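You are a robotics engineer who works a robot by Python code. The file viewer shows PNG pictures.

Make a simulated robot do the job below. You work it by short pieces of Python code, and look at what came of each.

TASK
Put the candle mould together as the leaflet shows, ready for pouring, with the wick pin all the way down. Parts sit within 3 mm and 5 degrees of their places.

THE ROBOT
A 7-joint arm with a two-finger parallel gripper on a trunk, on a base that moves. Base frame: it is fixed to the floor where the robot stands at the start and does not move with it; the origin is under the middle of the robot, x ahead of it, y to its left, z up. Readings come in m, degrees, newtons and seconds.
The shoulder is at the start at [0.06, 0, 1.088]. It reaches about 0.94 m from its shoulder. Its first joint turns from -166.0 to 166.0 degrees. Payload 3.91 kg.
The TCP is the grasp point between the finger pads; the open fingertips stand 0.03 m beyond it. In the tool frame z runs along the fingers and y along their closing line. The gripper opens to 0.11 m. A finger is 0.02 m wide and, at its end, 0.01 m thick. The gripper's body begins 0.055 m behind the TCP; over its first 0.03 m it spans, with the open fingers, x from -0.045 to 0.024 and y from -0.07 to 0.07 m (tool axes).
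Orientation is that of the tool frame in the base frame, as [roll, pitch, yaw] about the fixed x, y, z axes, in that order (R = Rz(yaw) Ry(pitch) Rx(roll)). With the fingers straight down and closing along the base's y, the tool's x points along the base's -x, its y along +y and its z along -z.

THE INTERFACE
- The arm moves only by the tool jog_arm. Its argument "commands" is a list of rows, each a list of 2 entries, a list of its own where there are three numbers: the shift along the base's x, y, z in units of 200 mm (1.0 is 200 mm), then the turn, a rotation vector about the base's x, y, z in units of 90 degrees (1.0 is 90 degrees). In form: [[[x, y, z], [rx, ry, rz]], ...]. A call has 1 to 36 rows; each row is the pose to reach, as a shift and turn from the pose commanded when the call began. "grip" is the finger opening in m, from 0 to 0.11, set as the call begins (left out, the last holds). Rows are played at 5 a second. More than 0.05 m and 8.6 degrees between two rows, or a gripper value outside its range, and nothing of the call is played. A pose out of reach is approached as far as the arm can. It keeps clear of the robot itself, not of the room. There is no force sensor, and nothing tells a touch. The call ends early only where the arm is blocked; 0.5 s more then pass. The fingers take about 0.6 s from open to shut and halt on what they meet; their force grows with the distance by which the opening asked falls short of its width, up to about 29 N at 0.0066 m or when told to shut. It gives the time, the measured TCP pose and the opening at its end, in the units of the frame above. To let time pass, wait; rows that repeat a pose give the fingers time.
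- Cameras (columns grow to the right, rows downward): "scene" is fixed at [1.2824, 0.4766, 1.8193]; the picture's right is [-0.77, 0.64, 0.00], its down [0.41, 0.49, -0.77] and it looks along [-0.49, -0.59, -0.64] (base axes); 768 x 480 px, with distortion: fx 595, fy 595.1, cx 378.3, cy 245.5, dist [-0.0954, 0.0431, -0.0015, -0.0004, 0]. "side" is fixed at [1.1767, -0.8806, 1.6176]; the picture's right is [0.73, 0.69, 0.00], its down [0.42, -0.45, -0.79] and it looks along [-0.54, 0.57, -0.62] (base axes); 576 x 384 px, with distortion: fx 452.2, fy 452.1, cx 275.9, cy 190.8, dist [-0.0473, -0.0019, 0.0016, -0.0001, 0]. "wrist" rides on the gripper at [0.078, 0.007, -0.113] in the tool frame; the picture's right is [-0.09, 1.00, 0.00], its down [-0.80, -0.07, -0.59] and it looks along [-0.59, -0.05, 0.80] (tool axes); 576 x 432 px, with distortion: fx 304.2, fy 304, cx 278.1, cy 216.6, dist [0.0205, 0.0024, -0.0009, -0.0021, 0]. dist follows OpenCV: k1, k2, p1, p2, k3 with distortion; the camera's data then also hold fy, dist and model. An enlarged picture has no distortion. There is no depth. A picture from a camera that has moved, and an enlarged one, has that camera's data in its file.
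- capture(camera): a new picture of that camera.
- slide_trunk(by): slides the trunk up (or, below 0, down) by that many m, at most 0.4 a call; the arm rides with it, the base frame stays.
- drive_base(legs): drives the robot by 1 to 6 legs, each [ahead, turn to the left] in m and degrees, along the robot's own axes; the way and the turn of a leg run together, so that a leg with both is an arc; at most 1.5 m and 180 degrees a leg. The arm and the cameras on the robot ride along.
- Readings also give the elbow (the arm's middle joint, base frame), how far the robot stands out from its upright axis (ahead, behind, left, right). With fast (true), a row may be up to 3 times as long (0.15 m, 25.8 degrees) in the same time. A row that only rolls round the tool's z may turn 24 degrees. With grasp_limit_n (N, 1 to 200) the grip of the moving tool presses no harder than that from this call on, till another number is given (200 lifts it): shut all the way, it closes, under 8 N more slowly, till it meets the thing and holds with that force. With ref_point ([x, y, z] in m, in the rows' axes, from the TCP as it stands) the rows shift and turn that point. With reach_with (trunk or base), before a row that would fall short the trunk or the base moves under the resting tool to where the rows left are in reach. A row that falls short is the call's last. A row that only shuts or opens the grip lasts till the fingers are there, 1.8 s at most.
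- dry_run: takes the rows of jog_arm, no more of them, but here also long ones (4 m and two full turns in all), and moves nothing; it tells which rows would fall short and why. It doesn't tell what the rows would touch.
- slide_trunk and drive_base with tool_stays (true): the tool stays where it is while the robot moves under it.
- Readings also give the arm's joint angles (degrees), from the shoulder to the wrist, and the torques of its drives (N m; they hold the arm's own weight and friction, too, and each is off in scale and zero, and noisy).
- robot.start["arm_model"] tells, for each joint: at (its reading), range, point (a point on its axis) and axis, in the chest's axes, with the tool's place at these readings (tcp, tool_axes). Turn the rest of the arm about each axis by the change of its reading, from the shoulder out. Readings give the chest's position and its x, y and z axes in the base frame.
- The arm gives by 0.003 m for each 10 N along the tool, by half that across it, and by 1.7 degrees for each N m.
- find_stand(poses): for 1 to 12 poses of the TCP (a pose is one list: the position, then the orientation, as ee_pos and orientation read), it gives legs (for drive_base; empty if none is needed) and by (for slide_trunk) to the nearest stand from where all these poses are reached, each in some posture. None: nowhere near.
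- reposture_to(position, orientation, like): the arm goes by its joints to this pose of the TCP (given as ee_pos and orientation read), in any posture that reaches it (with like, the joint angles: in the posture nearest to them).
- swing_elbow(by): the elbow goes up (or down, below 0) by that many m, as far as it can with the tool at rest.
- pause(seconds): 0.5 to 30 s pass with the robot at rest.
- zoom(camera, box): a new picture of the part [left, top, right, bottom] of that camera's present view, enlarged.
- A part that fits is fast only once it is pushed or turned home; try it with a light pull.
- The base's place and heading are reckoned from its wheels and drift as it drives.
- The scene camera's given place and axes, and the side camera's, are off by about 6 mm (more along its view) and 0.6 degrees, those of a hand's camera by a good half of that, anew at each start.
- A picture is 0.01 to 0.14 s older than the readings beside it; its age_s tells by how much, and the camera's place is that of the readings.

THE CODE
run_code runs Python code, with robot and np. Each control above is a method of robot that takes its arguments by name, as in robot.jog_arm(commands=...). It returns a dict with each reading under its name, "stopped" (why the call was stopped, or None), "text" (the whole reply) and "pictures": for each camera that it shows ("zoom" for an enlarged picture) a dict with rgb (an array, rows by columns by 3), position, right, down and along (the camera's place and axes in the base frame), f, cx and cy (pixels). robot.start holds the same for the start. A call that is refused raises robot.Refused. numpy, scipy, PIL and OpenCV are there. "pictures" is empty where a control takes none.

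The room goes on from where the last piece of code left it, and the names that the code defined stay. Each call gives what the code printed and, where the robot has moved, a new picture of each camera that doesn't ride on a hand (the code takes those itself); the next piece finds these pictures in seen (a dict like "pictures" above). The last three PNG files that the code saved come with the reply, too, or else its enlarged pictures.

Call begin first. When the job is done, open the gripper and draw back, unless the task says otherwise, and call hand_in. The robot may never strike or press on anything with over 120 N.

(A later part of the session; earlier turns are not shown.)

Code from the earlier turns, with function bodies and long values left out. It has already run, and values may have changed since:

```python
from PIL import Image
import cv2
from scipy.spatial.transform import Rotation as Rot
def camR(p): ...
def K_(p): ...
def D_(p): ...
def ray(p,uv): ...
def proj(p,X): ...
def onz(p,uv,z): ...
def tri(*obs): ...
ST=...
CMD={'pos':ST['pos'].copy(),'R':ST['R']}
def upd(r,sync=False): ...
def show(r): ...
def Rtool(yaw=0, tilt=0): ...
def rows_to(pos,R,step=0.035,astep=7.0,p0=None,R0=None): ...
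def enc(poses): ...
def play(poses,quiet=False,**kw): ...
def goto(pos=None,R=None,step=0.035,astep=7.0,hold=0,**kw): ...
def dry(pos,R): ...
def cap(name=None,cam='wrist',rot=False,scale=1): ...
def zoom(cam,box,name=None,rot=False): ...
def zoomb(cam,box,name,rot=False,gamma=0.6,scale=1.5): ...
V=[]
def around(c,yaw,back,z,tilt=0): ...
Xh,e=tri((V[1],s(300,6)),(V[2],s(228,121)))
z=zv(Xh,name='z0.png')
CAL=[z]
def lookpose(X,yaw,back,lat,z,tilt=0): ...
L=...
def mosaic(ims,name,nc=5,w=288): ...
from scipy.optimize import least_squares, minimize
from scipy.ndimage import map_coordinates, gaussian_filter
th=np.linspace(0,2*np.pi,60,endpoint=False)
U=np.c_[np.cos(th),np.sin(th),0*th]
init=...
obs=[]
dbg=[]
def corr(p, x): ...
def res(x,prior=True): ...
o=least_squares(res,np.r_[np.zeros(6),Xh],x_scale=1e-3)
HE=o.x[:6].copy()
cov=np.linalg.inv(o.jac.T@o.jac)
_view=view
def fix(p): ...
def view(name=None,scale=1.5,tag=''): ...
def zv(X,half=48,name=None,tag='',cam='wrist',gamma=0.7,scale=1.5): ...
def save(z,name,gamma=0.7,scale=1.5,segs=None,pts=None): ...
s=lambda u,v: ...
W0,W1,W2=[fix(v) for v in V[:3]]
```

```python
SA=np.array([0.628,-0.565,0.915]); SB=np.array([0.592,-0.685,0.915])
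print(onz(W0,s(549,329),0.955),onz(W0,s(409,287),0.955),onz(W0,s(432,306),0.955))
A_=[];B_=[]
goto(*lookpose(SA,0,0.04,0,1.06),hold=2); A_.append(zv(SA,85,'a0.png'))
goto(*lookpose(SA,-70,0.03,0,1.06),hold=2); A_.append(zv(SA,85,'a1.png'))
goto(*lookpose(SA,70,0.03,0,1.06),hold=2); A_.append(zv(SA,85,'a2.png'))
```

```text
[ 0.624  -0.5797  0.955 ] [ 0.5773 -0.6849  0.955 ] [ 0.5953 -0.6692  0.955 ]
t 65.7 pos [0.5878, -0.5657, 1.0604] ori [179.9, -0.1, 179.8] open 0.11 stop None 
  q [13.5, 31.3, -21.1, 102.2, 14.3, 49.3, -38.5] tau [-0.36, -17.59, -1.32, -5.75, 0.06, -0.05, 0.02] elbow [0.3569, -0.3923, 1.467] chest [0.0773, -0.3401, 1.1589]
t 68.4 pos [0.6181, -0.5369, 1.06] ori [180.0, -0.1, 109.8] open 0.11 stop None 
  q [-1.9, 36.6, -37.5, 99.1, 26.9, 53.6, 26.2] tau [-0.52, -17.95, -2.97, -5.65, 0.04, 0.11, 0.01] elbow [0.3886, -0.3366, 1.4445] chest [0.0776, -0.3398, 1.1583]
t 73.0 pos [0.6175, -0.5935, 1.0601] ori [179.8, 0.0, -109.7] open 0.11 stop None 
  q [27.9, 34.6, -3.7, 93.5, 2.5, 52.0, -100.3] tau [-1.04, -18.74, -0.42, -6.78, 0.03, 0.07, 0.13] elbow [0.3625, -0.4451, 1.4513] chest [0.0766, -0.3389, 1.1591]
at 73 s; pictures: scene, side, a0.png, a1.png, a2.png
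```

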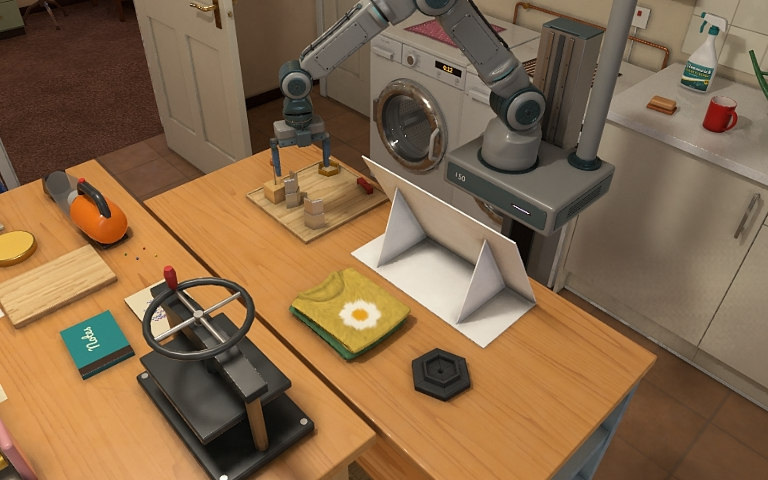

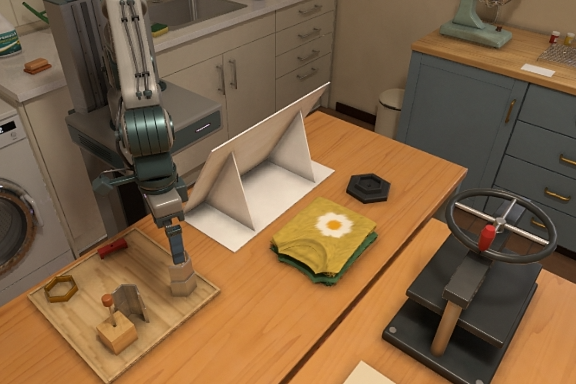

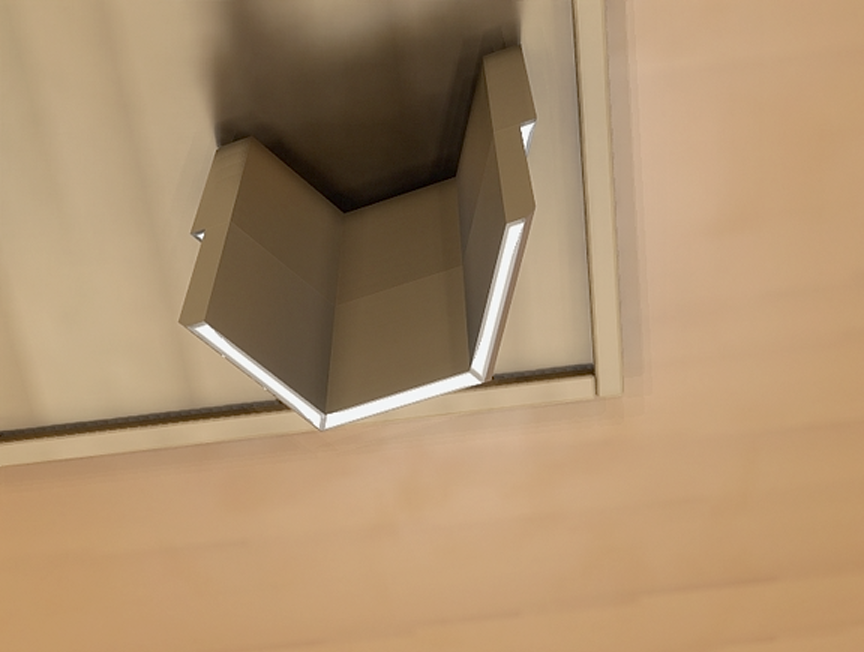

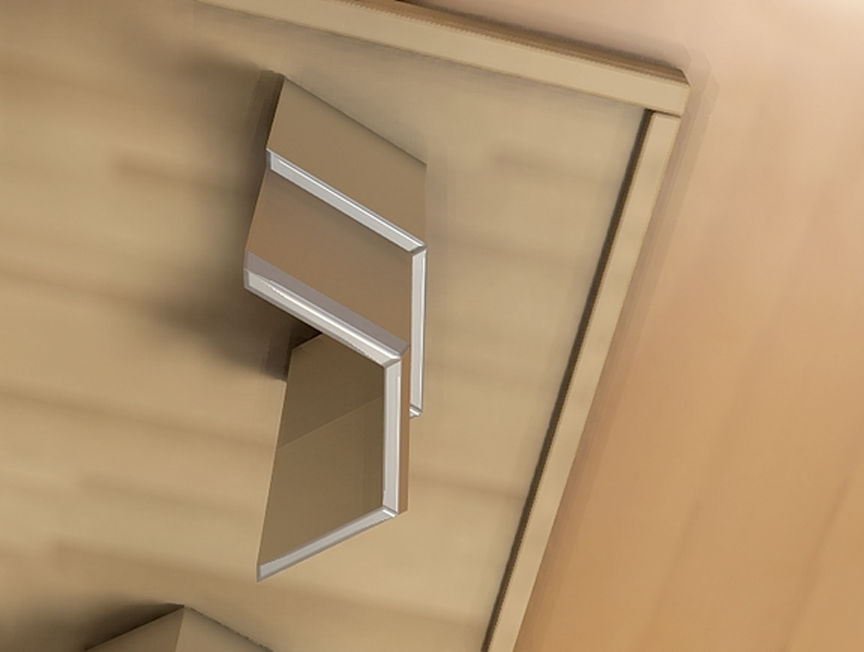

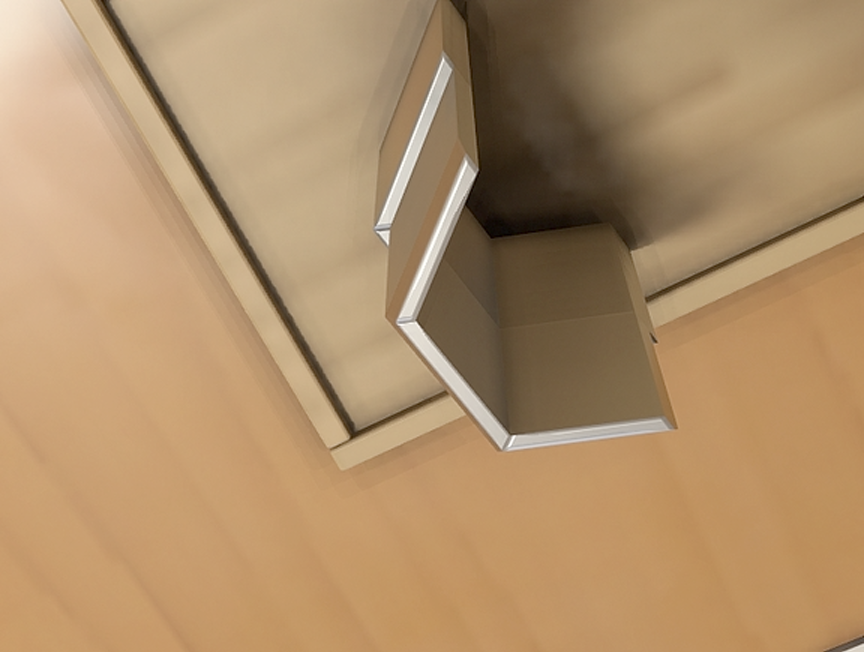

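```python
def hexv(c,psi,R,z,k):
    a=np.radians(psi-90+60*k); return np.array([c[0]+R*np.cos(a),c[1]+R*np.sin(a),z])
def shellpt(P,lab):
    t,k=lab[:2],int(lab[2]); c=(P['x'],P['y']); z0=P['z']
    R,h={'ib':(P['Ri'],0),'ob':(P['Rl'],0),'os':(P['Rl'],P['h1']),'us':(P['Ru'],P['h1']),'it':(P['Ri'],P['H']),'oc':(P['Ru'],P['H']-P['ch'])}[t]
    return hexv(c,P['psi'],R,z0+h,k)
def fitm(fn,P0,free,obs,sig=0.0006,verbose=True):
    # obs: list of (view,{label:(u,v) in 1.5x picture}); per-view shift allowed
    n=len(free); sc=np.array([1. if k in('psi','rx','ry') else 1e-3 for k in free])
    def mk(x):
        P=dict(P0); P.update({k:P0[k]+x[i]*sc[i] for i,k in enumerate(free)}); return P
    def rs(x):
        P=mk(x); out=[]
        for j,(v,d) in enumerate(obs):
            t=x[n+3*j:n+3*j+3]*1e-3
            for lab,uv in d.items(): out+=list((proj(v,fn(P,lab)+t)[0]-np.array(s(*uv)))/1.0)
            out+=list(t/sig)
        return np.array(out)
    o=least_squares(rs,np.zeros(n+3*len(obs)),loss='soft_l1'); P=mk(o.x)
    if verbose:
        print({k:round(float(v),4) for k,v in P.items()}); print('rms px',np.sqrt(np.mean(o.fun**2)).round(2),'max',np.abs(o.fun).max().round(1),'shifts mm',o.x[n:].reshape(-1,3).round(1).tolist())
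    return P
oa=[(A_[0],dict(ib0=(250,137),ib1=(344,212),ib2=(456,177),ib3=(484,56),ob0=(217,149),ob3=(520,44),os0=(190,233),os3=(536,121),it0=(205,321),it1=(326,414),it2=(471,372),it3=(507,224),oc0=(179,321),oc3=(535,206))),
(A_[1],dict(ob3=(283,74),ob2=(427,165),os3=(267,149),os2=(426,246),os1=(423,414),it3=(245,287),it2=(385,367),it1=(385,507),it0=(258,567),oc3=(245,251),oc2=(409,346),oc1=(408,511))),
(A_[2],dict(ib3=(610,222),ib2=(492,238),os0=(444,53),os1=(374,230),it0=(478,168),it1=(416,321),it2=(513,434),it3=(664,417),oc1=(386,317)))]
PA=fitm(shellpt,dict(x=0.61,y=-0.565,z=0.87,psi=15,Ri=0.024,Ru=0.028,Rl=0.031,h1=0.04,H=0.08,ch=0.003),['x','y','z','psi','Ri','Ru','Rl','h1','H','ch'],oa)
goto(*lookpose(SB,70,0.04,0,1.07),hold=2); B_.append(zv(SB,85,'a0.png'))
goto(*lookpose(SB,0,0.04,0,1.07),hold=2); B_.append(zv(SB,85,'a1.png'))
goto(*lookpose(SB,-90,0.04,0,1.07),hold=2); B_.append(zv(SB,85,'a2.png'))
```

```text
{'x': 0.6014, 'y': -0.5746, 'z': 0.8662, 'psi': 13.5962, 'Ri': 0.0239, 'Ru': 0.0283, 'Rl': 0.0312, 'h1': 0.0454, 'H': 0.0868, 'ch': 0.0029}
rms px 0.72 max 1.9 shifts mm [[0.3, -0.6, -0.2], [0.3, 0.3, 0.4], [-0.9, 0.1, -0.2]]
t 74.4 pos [0.579, -0.7211, 1.0691] ori [179.8, 0.0, -109.8] open 0.11 stop None 
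  q [41.1, 39.4, -3.8, 82.9, 2.7, 57.8, -113.2] tau [-0.79, -20.34, -0.65, -6.57, -0.08, -0.04, 0.11] elbow [0.348, -0.5083, 1.4291] chest [0.0767, -0.3387, 1.1591]
t 77.2 pos [0.5525, -0.6844, 1.0694] ori [-179.8, 0.0, -179.9] open 0.11 stop None 
  q [27.7, 34.8, -20.9, 94.0, 14.6, 53.6, -51.4] tau [-0.58, -18.33, -1.86, -6.37, -0.08, 0.17, 0.05] elbow [0.3555, -0.4529, 1.4509] chest [0.0767, -0.339, 1.159]
t 80.2 pos [0.5932, -0.6436, 1.0692] ori [-179.8, 0.2, 89.9] open 0.11 stop None 
  q [8.7, 41.0, -41.5, 91.9, 30.1, 58.9, 33.6] tau [-0.4, -19.1, -3.59, -6.03, -0.03, 0.06, 0.03] elbow [0.4016, -0.3881, 1.4272] chest [0.0778, -0.3392, 1.1585]
at 80 s; pictures: scene, side, a0.png, a1.png, a2.png
```

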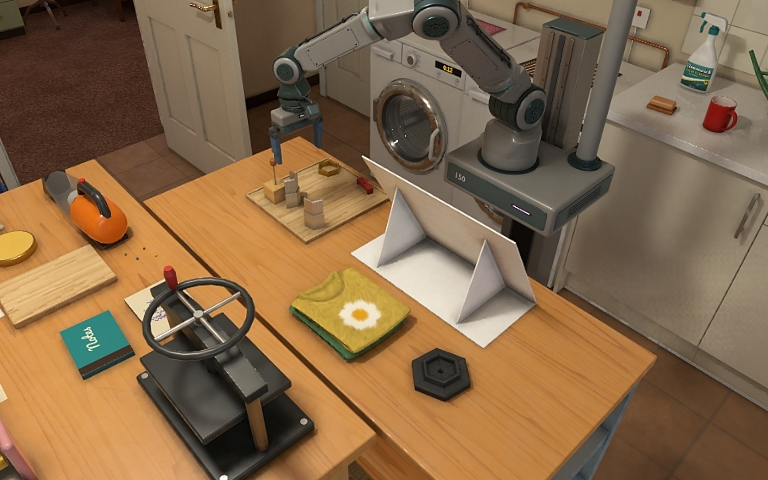

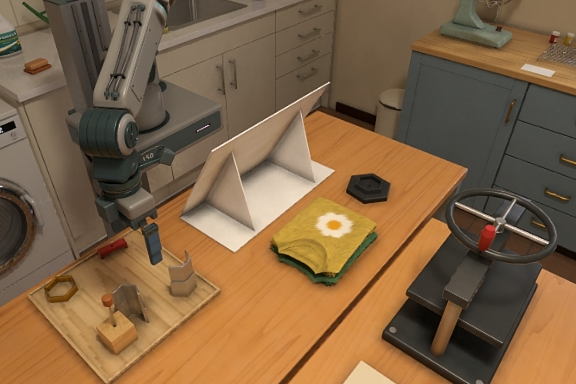

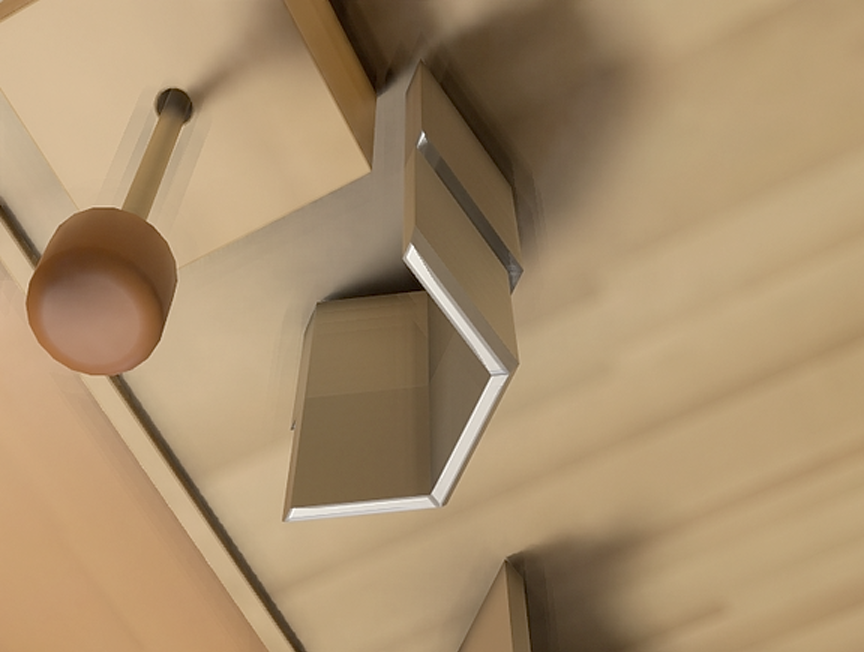

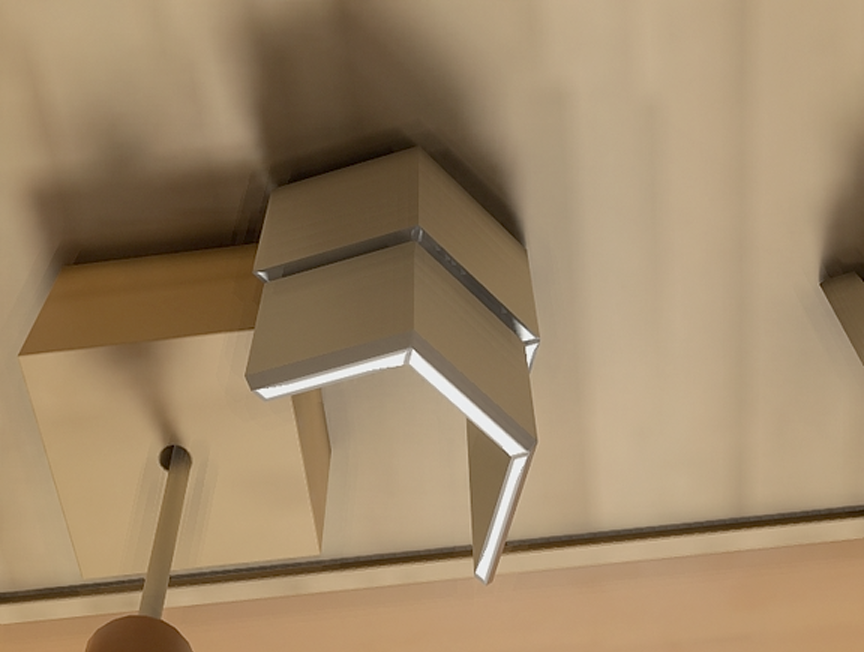

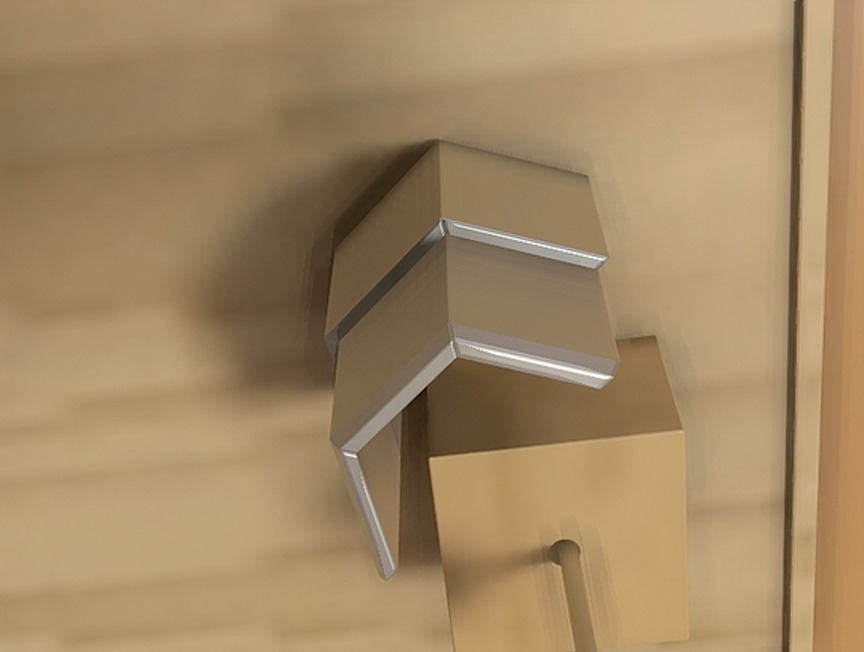

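```python
ob=[(B_[0],dict(it3=(404,259),it2=(491,376),it1=(431,495),it0=(289,507),ob3=(420,60),os3=(423,130),os2=(523,270),ib0=(318,302),oc2=(518,363))),
(B_[1],dict(ob3=(272,188),ob2=(418,146),ob1=(527,250),os3=(253,272),os2=(417,227),os1=(541,340),it3=(266,398),it2=(408,364),it1=(513,457),it0=(475,574),oc3=(246,375),oc2=(414,333),oc1=(537,441))),
(B_[2],dict(ob1=(438,139),ob0=(588,176),os1=(443,218),os0=(608,258),os2=(325,337),it1=(457,358),it0=(600,389),it2=(357,454),it3=(396,573),oc1=(449,323),oc0=(618,362),oc2=(331,441)))]
PB=fitm(shellpt,{**PA,'x':0.6,'y':-0.69,'psi':135},['x','y','z','psi','Ri','Ru','Rl','h1','H','ch'],ob)
print('block hole',tri((B_[0],s(174,106)),(B_[1],s(175,459)),(B_[2],s(565,553))))
for v,uv in [(B_[1],(19,355)),(B_[1],(320,553)),(B_[1],(83,578)),(B_[0],(371,173)),(B_[2],(429,457)),(B_[2],(683,430))]: print(onz(v,s(*uv),0.9115))
print('leaflet foot corner',tri((W0,s(705,237)),(W0,s(705,237.1))) if 0 else onz(W0,s(705,237),0.860))
goto([0.58,-0.62,1.24],Rtool(-30,0))
goto([0.60,-0.33,1.24],Rtool(0,0))
p=view('w0.png')
goto([0.66,-0.03,1.22],Rtool(0,0))
p2=view('w1.png')
```

```text
{'x': 0.6021, 'y': -0.6962, 'z': 0.8693, 'psi': 131.4143, 'Ri': 0.0237, 'Ru': 0.028, 'Rl': 0.031, 'h1': 0.0446, 'H': 0.0864, 'ch': 0.0032}
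rms px 0.72 max 2.7 shifts mm [[0.0, -0.7, -0.5], [0.6, 0.6, 0.2], [-0.6, 0.0, 0.2]]
block hole (array([ 0.6157, -0.7377,  0.9129]), [0.0006941159283159756, 0.0009559939305572848, 0.00046481190579811987])
[ 0.5929 -0.7628  0.9115]
[ 0.6409 -0.7115  0.9115]
[ 0.6429 -0.7612  0.9115]
[ 0.5904 -0.7137  0.9115]
[ 0.5893 -0.7142  0.9115]
[ 0.639  -0.7126  0.9115]
leaflet foot corner [ 0.6042 -0.4227  0.86  ]
t 82.6 pos [0.5792, -0.6209, 1.2388] ori [-179.8, 0.3, 150.2] open 0.11 stop None 
  q [12.3, 24.6, -32.4, 82.9, 13.1, 76.0, -13.1] tau [-0.47, -15.64, -2.05, -7.68, 0.07, 0.07, 0.12] elbow [0.3168, -0.3868, 1.4915] chest [0.0779, -0.3392, 1.1585]
t 85.0 pos [0.5995, -0.3307, 1.2395] ori [-179.7, 0.1, 180.0] open 0.11 stop None 
  q [-15.1, 13.0, -20.0, 96.5, 4.4, 71.1, -3.1] tau [-0.19, -12.74, -0.71, -7.25, 0.1, 0.13, 0.03] elbow [0.2556, -0.3113, 1.5217] chest [0.0778, -0.3392, 1.1586]
t 87.3 pos [0.6595, -0.0294, 1.2197] ori [-179.6, 0.1, 179.8] open 0.11 stop None 
  q [-34.7, 36.5, -12.3, 63.0, 7.0, 81.2, 26.4] tau [-0.19, -20.94, -0.79, -7.12, 0.1, 0.0, 0.01] elbow [0.3432, -0.1896, 1.4419] chest [0.0777, -0.3392, 1.1585]
at 87 s; pictures: scene, side, w0.png, w1.png
```

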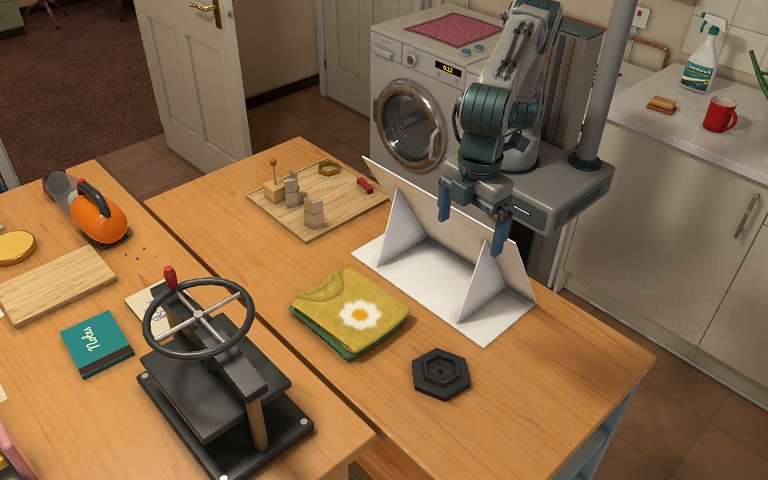

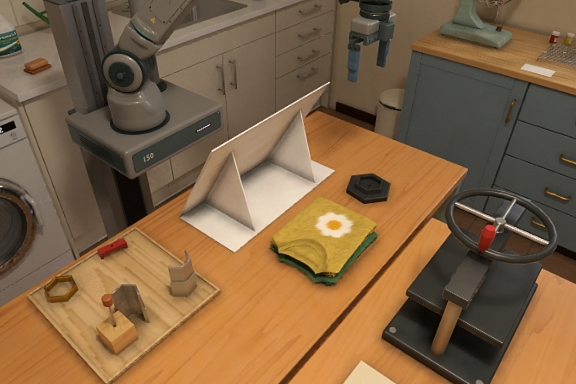

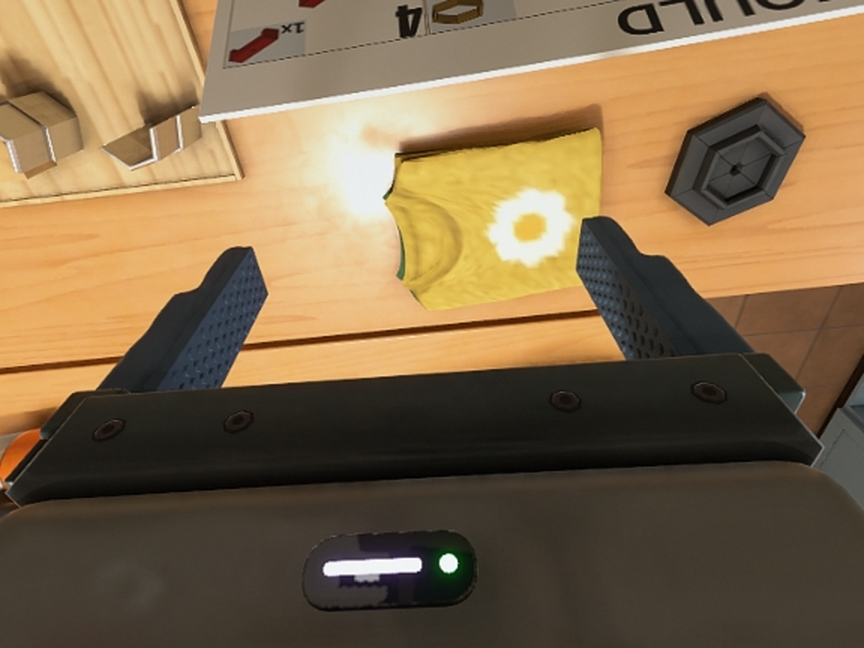

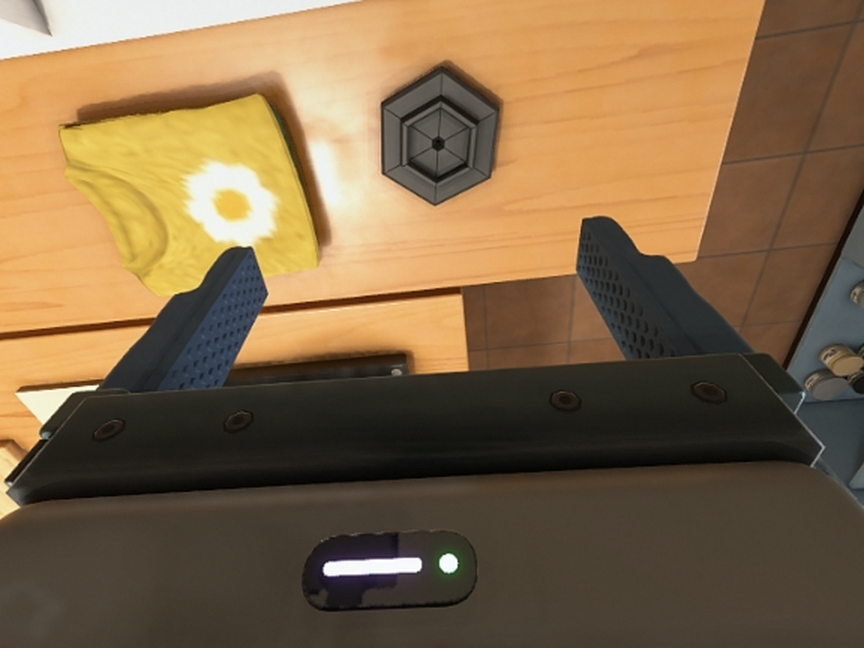

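```python
MB,e=tri((p,s(735,170)),(p2,s(437,143))); print(MB,e)
print('leaflet top',onz(p,s(200,121),1.118),onz(p,s(864,10),1.118))
M_=[]
goto(*lookpose(MB,0,0.0,0,1.02),hold=2); M_.append(zv(MB,100,'a0.png',gamma=0.5))
goto(*lookpose(MB,-90,0.03,0,1.0),hold=2); M_.append(zv(MB,100,'a1.png',gamma=0.5))
goto(*lookpose(MB,90,0.03,0,1.0),hold=2) if 0 else None
goto(*lookpose(MB,-10,0.0,0,1.02),quiet=True)
goto(*lookpose(MB,80,0.03,0,1.0),hold=2); M_.append(zv(MB,100,'a2.png',gamma=0.5))
```

```text
[ 0.7024 -0.0164  0.8777] [0.00045867138608200145, 0.000458671386082287]
leaflet top [ 0.5655 -0.4315  1.118 ] [ 0.5494 -0.1413  1.118 ]
t 89.3 pos [0.7028, -0.0167, 1.0192] ori [-179.7, 0.1, 179.8] open 0.11 stop None 
  q [-33.0, 53.1, -11.4, 66.1, 10.1, 61.7, 24.0] tau [-1.01, -24.11, -1.17, -6.83, -0.03, 0.08, 0.1] elbow [0.4061, -0.1518, 1.3568] chest [0.0781, -0.3388, 1.1585]
t 92.5 pos [0.7024, 0.0139, 0.9996] ori [-179.9, 0.3, 90.1] open 0.11 stop None 
  q [-42.8, 59.8, -28.5, 61.0, 26.9, 65.3, 107.9] tau [-0.87, -24.19, -3.45, -6.64, 0.01, 0.11, 0.06] elbow [0.3903, -0.1043, 1.3212] chest [0.0778, -0.3389, 1.1585]
t 98.5 pos [0.6983, -0.0461, 0.9997] ori [179.9, 0.2, -99.9] open 0.11 stop None 
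  q [-21.2, 51.3, 6.3, 72.8, -5.7, 56.2, -49.3] tau [-0.9, -23.83, 0.65, -6.71, 0.01, 0.13, 0.12] elbow [0.4302, -0.2004, 1.3677] chest [0.078, -0.3392, 1.1587]
at 99 s; pictures: scene, side, a0.png, a1.png, a2.png
```

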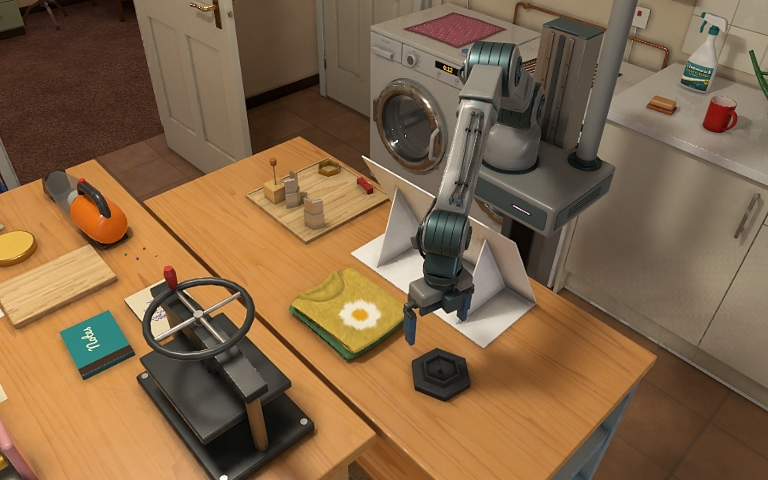

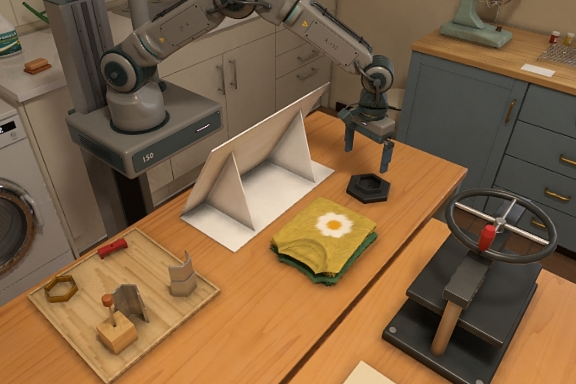

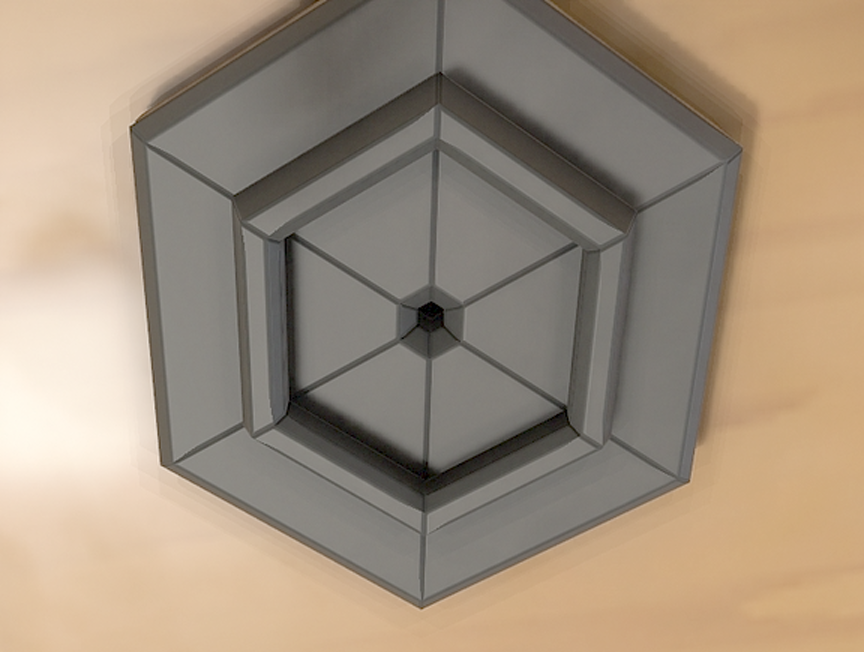

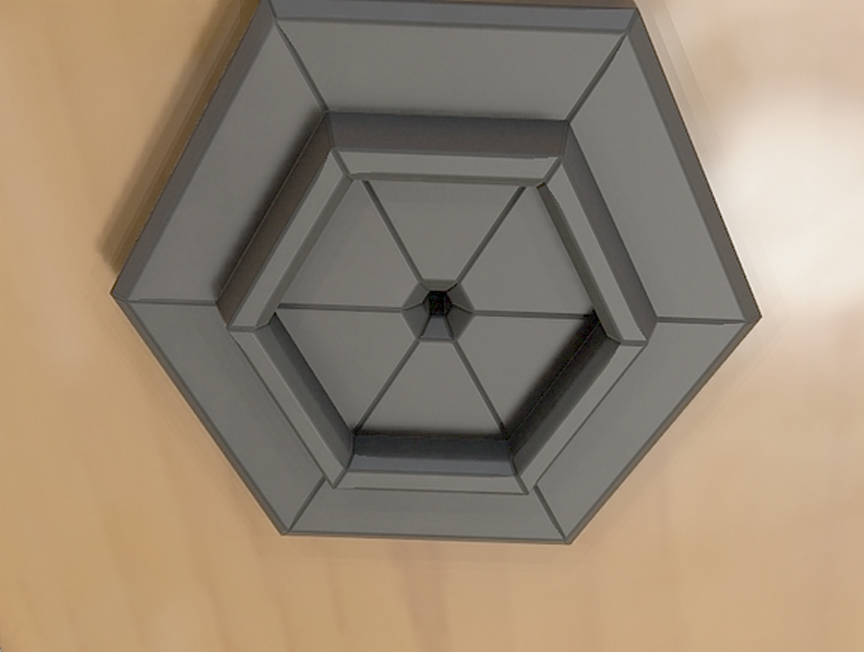

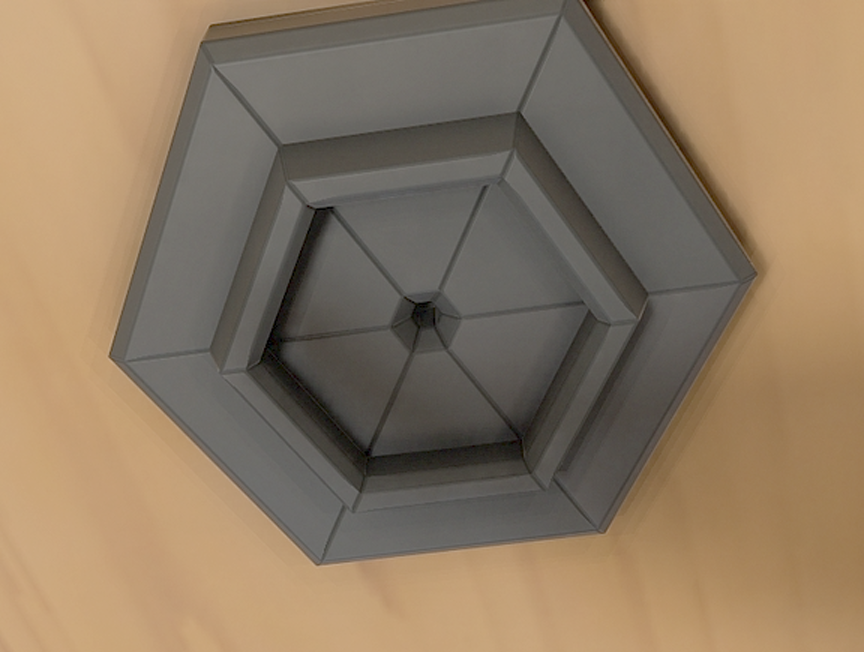

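```python
def basept(P,lab):
    t,k=lab[:2],int(lab[2]); c=(P['x'],P['y'])
    R,h={'oe':(P['Ro'],P['hoe']),'rf':(P['Rrf'],P['hrf']),'ro':(P['Rro'],P['hr']),'ri':(P['Rri'],P['hr']),'fl':(P['Rfl'],0),'ce':(0,0)}[t]
    return hexv(c,P['psi'],R,P['z']+h,k)
om=[(M_[0],dict(oe0=(421,608),oe1=(690,481),oe2=(742,148),oe4=(130,126),oe5=(161,464),rf3=(440,72),rf2=(636,210),rf4=(233,196),ro3=(438,104),ro2=(626,235),ro4=(242,222),ro5=(254,437),ro0=(424,531),ro1=(600,448),ri3=(437,139),ri2=(600,251),ri4=(272,240),ri5=(276,425),ri0=(425,511),ri1=(581,436),fl0=(427,479),fl1=(566,410),fl5=(291,401),ce0=(431,322))),
(M_[1],dict(oe0=(762,317),oe3=(110,293),oe4=(283,534),oe5=(570,544),rf1=(569,121),rf2=(329,111),rf3=(217,302),rf0=(656,320),ro1=(561,157),ro2=(334,149),ro3=(229,329),ro4=(334,488),ro5=(527,494),ro0=(645,343),ri1=(546,180),ri2=(349,174),ri3=(256,329),ri4=(347,471),ri5=(515,477),ri0=(617,341),fl4=(356,433),fl5=(506,437),ce0=(437,311))),
(M_[2],dict(oe0=(109,356),oe1=(319,565),oe2=(605,533),oe3=(757,273),oe5=(201,42),rf5=(280,145),rf4=(519,112),rf3=(648,295),rf0=(210,349),ro5=(287,182),ro4=(514,149),ro3=(638,321),ro2=(547,488),ro1=(356,512),ro0=(220,372),ri5=(306,203),ri4=(501,177),ri3=(609,323),ri2=(531,474),ri1=(361,492),ri0=(247,369),fl1=(368,457),fl2=(521,439),ce0=(426,323)))]
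PM=fitm(basept,dict(x=0.7024,y=-0.0164,z=0.877,psi=87,Ro=0.062,hoe=-0.002,Rrf=0.043,hrf=0,Rro=0.04,Rri=0.035,hr=0.01,Rfl=0.032),['x','y','z','psi','Ro','hoe','Rrf','hrf','Rro','Rri','hr','Rfl'],om)
def basesegs(P,ts=('oe','rf','ro','ri','fl')): return [(basept(P,t+str(k)),basept(P,t+str((k+1)%6))) for t in ts for k in range(6)]
save(M_[1],'a1.png',0.5,segs=basesegs(PM));
```

```text
{'x': 0.7037, 'y': -0.0161, 'z': 0.8741, 'psi': 83.0469, 'Ro': 0.0636, 'hoe': -0.0035, 'Rrf': 0.0426, 'hrf': -0.0007, 'Rro': 0.0391, 'Rri': 0.0341, 'hr': 0.0104, 'Rfl': 0.0316}
rms px 0.76 max 2.6 shifts mm [[-0.1, -0.5, -0.7], [0.2, 0.2, 0.0], [-0.1, 0.2, 0.6]]
at 99 s; pictures: a1.png
```

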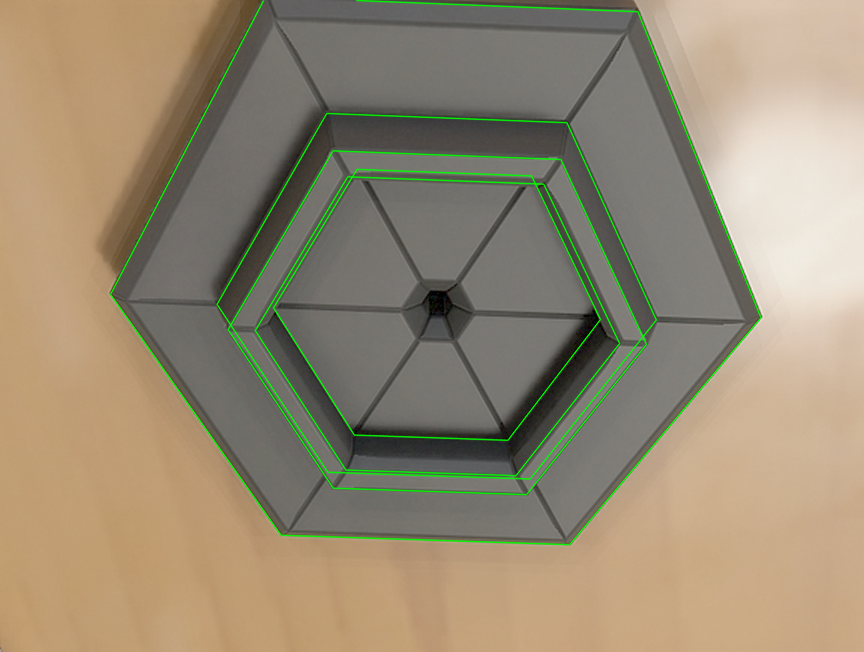

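```python
goto([0.70,-0.03,1.10],Rtool(-7,0),grip=0.02,hold=3)
Ft=CMD['pos']+np.array([0,0,-0.0])
F1=zv(Ft+[0,0,-0.015],90,'a0.png')
zs=zv(Ft,50,'a1.png',cam='scene',scale=1); zd=zv(Ft,48,'a2.png',cam='side',scale=1.3)
def toolpts(z,pts): return z['tcp']+z['Rt'].apply(np.array(pts,float))
def fingersegs(z):
    o=z['open']/2; out=[]
    for sg in (-1,1):
        c=toolpts(z,[[0.01,sg*o,-0.03],[0.01,sg*o,0.03],[-0.01,sg*o,0.03],[-0.01,sg*o,-0.03],[0.01,sg*(o+0.01),0.03]])
        out+=[(c[0],c[1]),(c[1],c[2]),(c[2],c[3]),(c[1],c[4])]
    return out
save(F1,'a0.png',0.6,segs=fingersegs(F1));
```

```text
t 101.8 pos [0.699, -0.0292, 1.099] ori [179.9, 0.2, 173.1] open 0.0203 stop None 
  q [-32.6, 46.6, -12.5, 64.9, 9.6, 69.2, 30.1] tau [-0.2, -22.47, -1.07, -7.2, -0.05, 0.07, 0.0] elbow [0.3878, -0.1701, 1.3904] chest [0.0779, -0.339, 1.1587]
at 102 s; pictures: scene, side, a1.png, a2.png, a0.png
```

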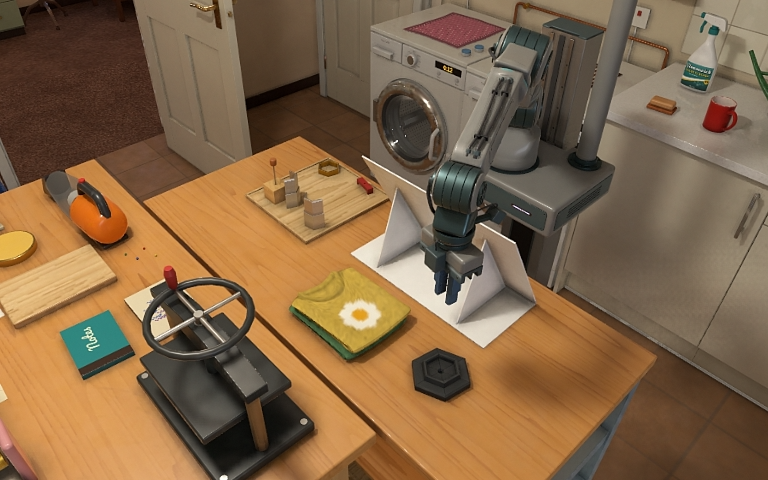

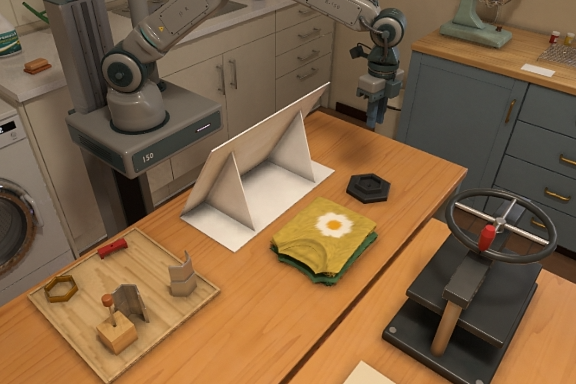

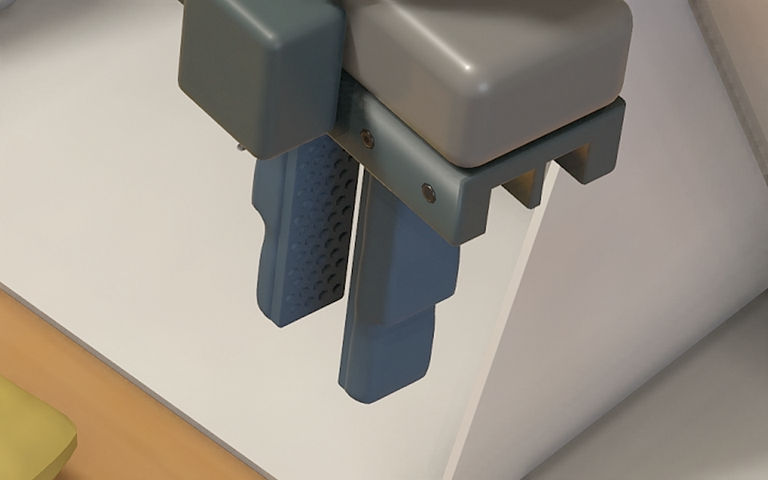

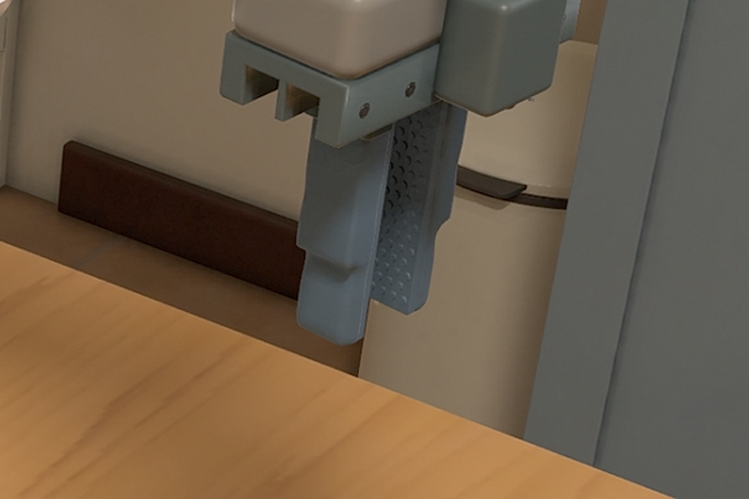

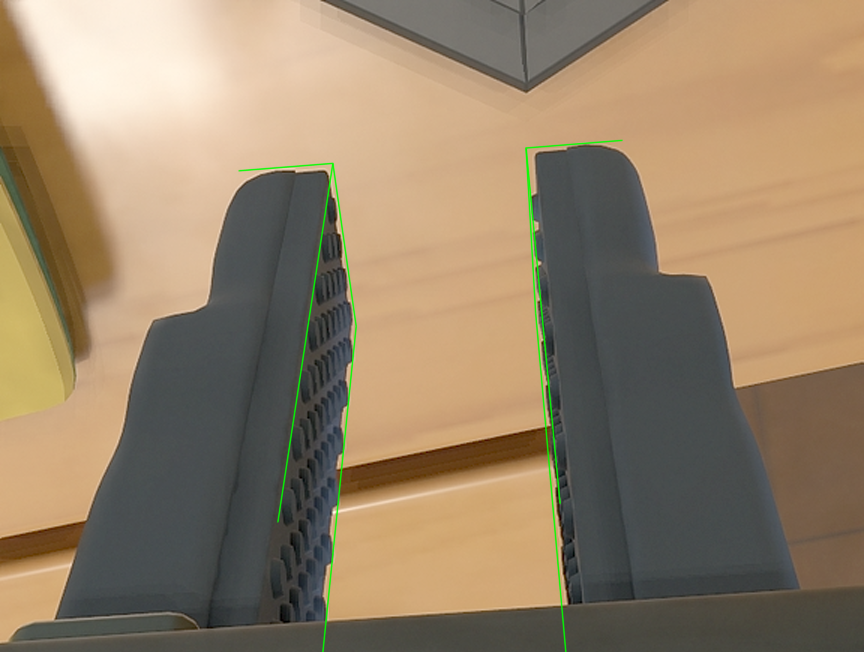

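```python
SH=dict(Ri=0.0238,Ru=0.02815,Rl=0.0311,h1=0.045,H=0.0866,ch=0.003)
AP=(SH['Ri']+SH['Ru'])/2*np.cos(np.radians(30)); print('wall mid apothem',AP)
def shellsegs(P):
    out=[]
    for t in ('it','oc','os','ob','ib'): out+=[(shellpt(P,t+str(k)),shellpt(P,t+str(k+1))) for k in range(3)]
    for k in (0,3): out+=[(shellpt(P,'it%d'%k),shellpt(P,'ib%d'%k)),(shellpt(P,'os%d'%k),shellpt(P,'ob%d'%k))]
    return out
def wallpos(P): return np.array([P['x']+AP*np.cos(np.radians(P['psi'])),P['y']+AP*np.sin(np.radians(P['psi']))])
wa=wallpos(PA); print(wa)
goto([0.68,-0.05,1.24],Rtool(-7,0),quiet=True)
goto([0.62,-0.57,1.24],Rtool(PA['psi']-90,0),quiet=True)
goto([*wa,1.0],hold=3)
g=zv([*wa,0.925],110); save(g,'a0.png',segs=shellsegs(PA)+fingersegs(g)); save(g,'a1.png');
```

```text
wall mid apothem 0.022495009863300795
[ 0.6232 -0.5693]
t 108.8 pos [0.6239, -0.5698, 0.9972] ori [-179.9, -0.2, 103.9] open 0.0203 stop None 
  q [7.6, 42.8, -29.0, 96.9, 26.6, 47.4, 30.1] tau [-0.8, -20.07, -3.34, -5.41, -0.03, 0.08, 0.13] elbow [0.4171, -0.3786, 1.4158] chest [0.0767, -0.3388, 1.1588]
at 109 s; pictures: scene, side, a0.png, a1.png
```

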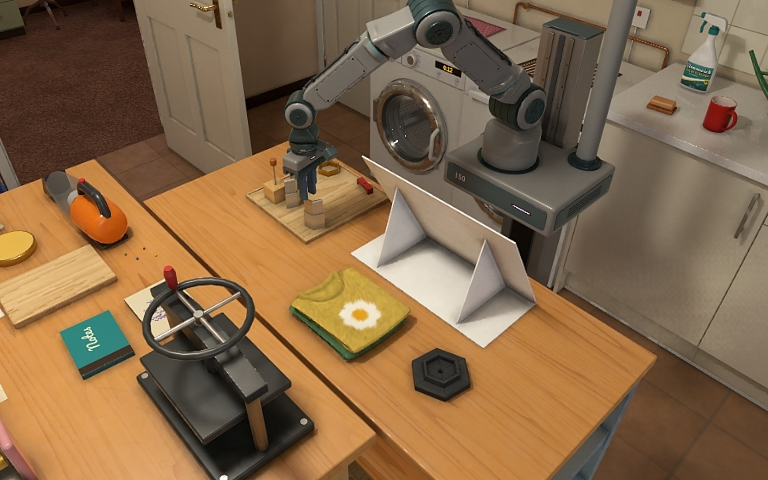

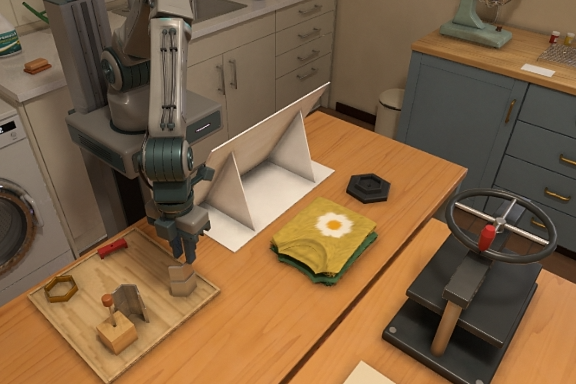

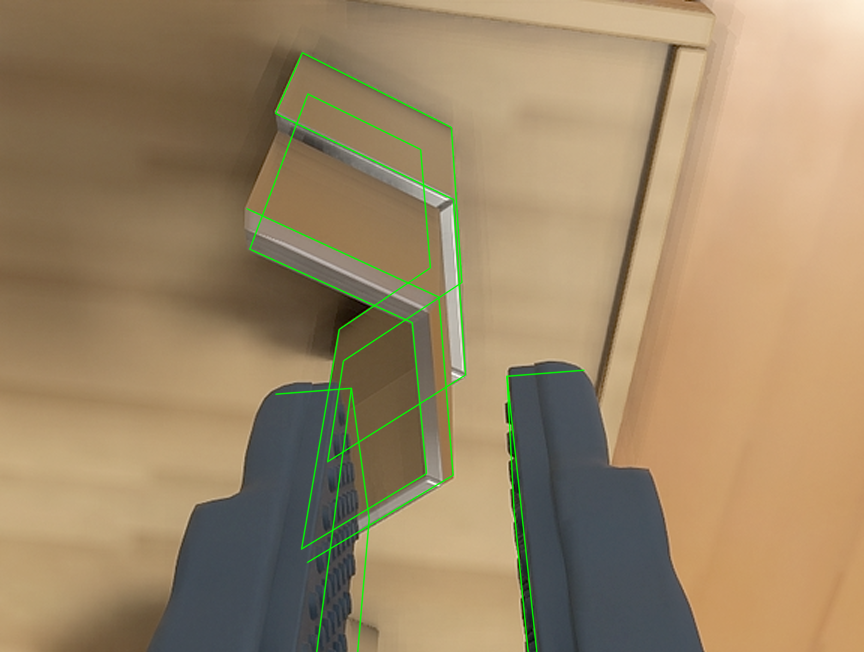

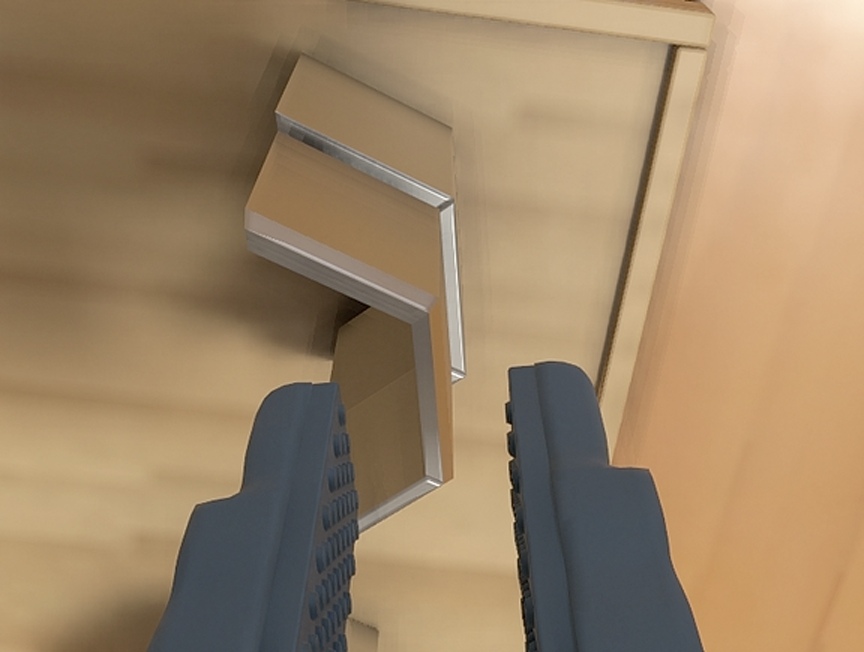

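```python
print(g['tcp'],g['Rt'].inv().apply(g['position']-g['tcp']),F1['Rt'].inv().apply(F1['position']-F1['tcp']))
for i in range(3):
    r=robot.pause(seconds=0.5); upd(r); show(r)
r=robot.zoom(camera='wrist',box=[168,60,388,225]); print(r.keys()); print(r['text'][:300])
```

```text
[ 0.6239 -0.5698  0.9972] [ 0.0775  0.0067 -0.1134] [ 0.0748  0.0079 -0.112 ]
t 109.3 pos [0.6238, -0.5697, 0.9977] ori [180.0, -0.1, 103.9] open 0.0203 stop None 
  q [7.6, 42.8, -29.0, 96.9, 26.6, 47.4, 30.1] tau [-0.56, -19.63, -3.19, -5.35, 0.0, 0.08, 0.1] elbow [0.4182, -0.3788, 1.4166] chest [0.0765, -0.3386, 1.1588]
t 109.8 pos [0.6239, -0.5697, 0.9977] ori [180.0, -0.1, 103.9] open 0.0203 stop None 
  q [7.6, 42.8, -29.1, 96.9, 26.6, 47.4, 30.1] tau [-0.8, -19.45, -3.0, -5.4, 0.02, 0.06, 0.1] elbow [0.4182, -0.3788, 1.4166] chest [0.0765, -0.3386, 1.1588]
t 110.3 pos [0.6238, -0.5697, 0.9977] ori [180.0, -0.1, 103.9] open 0.0203 stop None 
  q [7.6, 42.8, -29.1, 96.9, 26.6, 47.4, 30.1] tau [-0.52, -19.6, -3.01, -5.55, 0.01, 0.07, 0.07] elbow [0.4182, -0.3788, 1.4166] chest [0.0765, -0.3386, 1.1588]
dict_keys(['stopped', 'text', '2.63 times; it has an f, cx and cy of its own', 'pictures'])
2.63 times; it has an f, cx and cy of its own
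at 110 s; pictures: scene, side, 202_zoom.png
```

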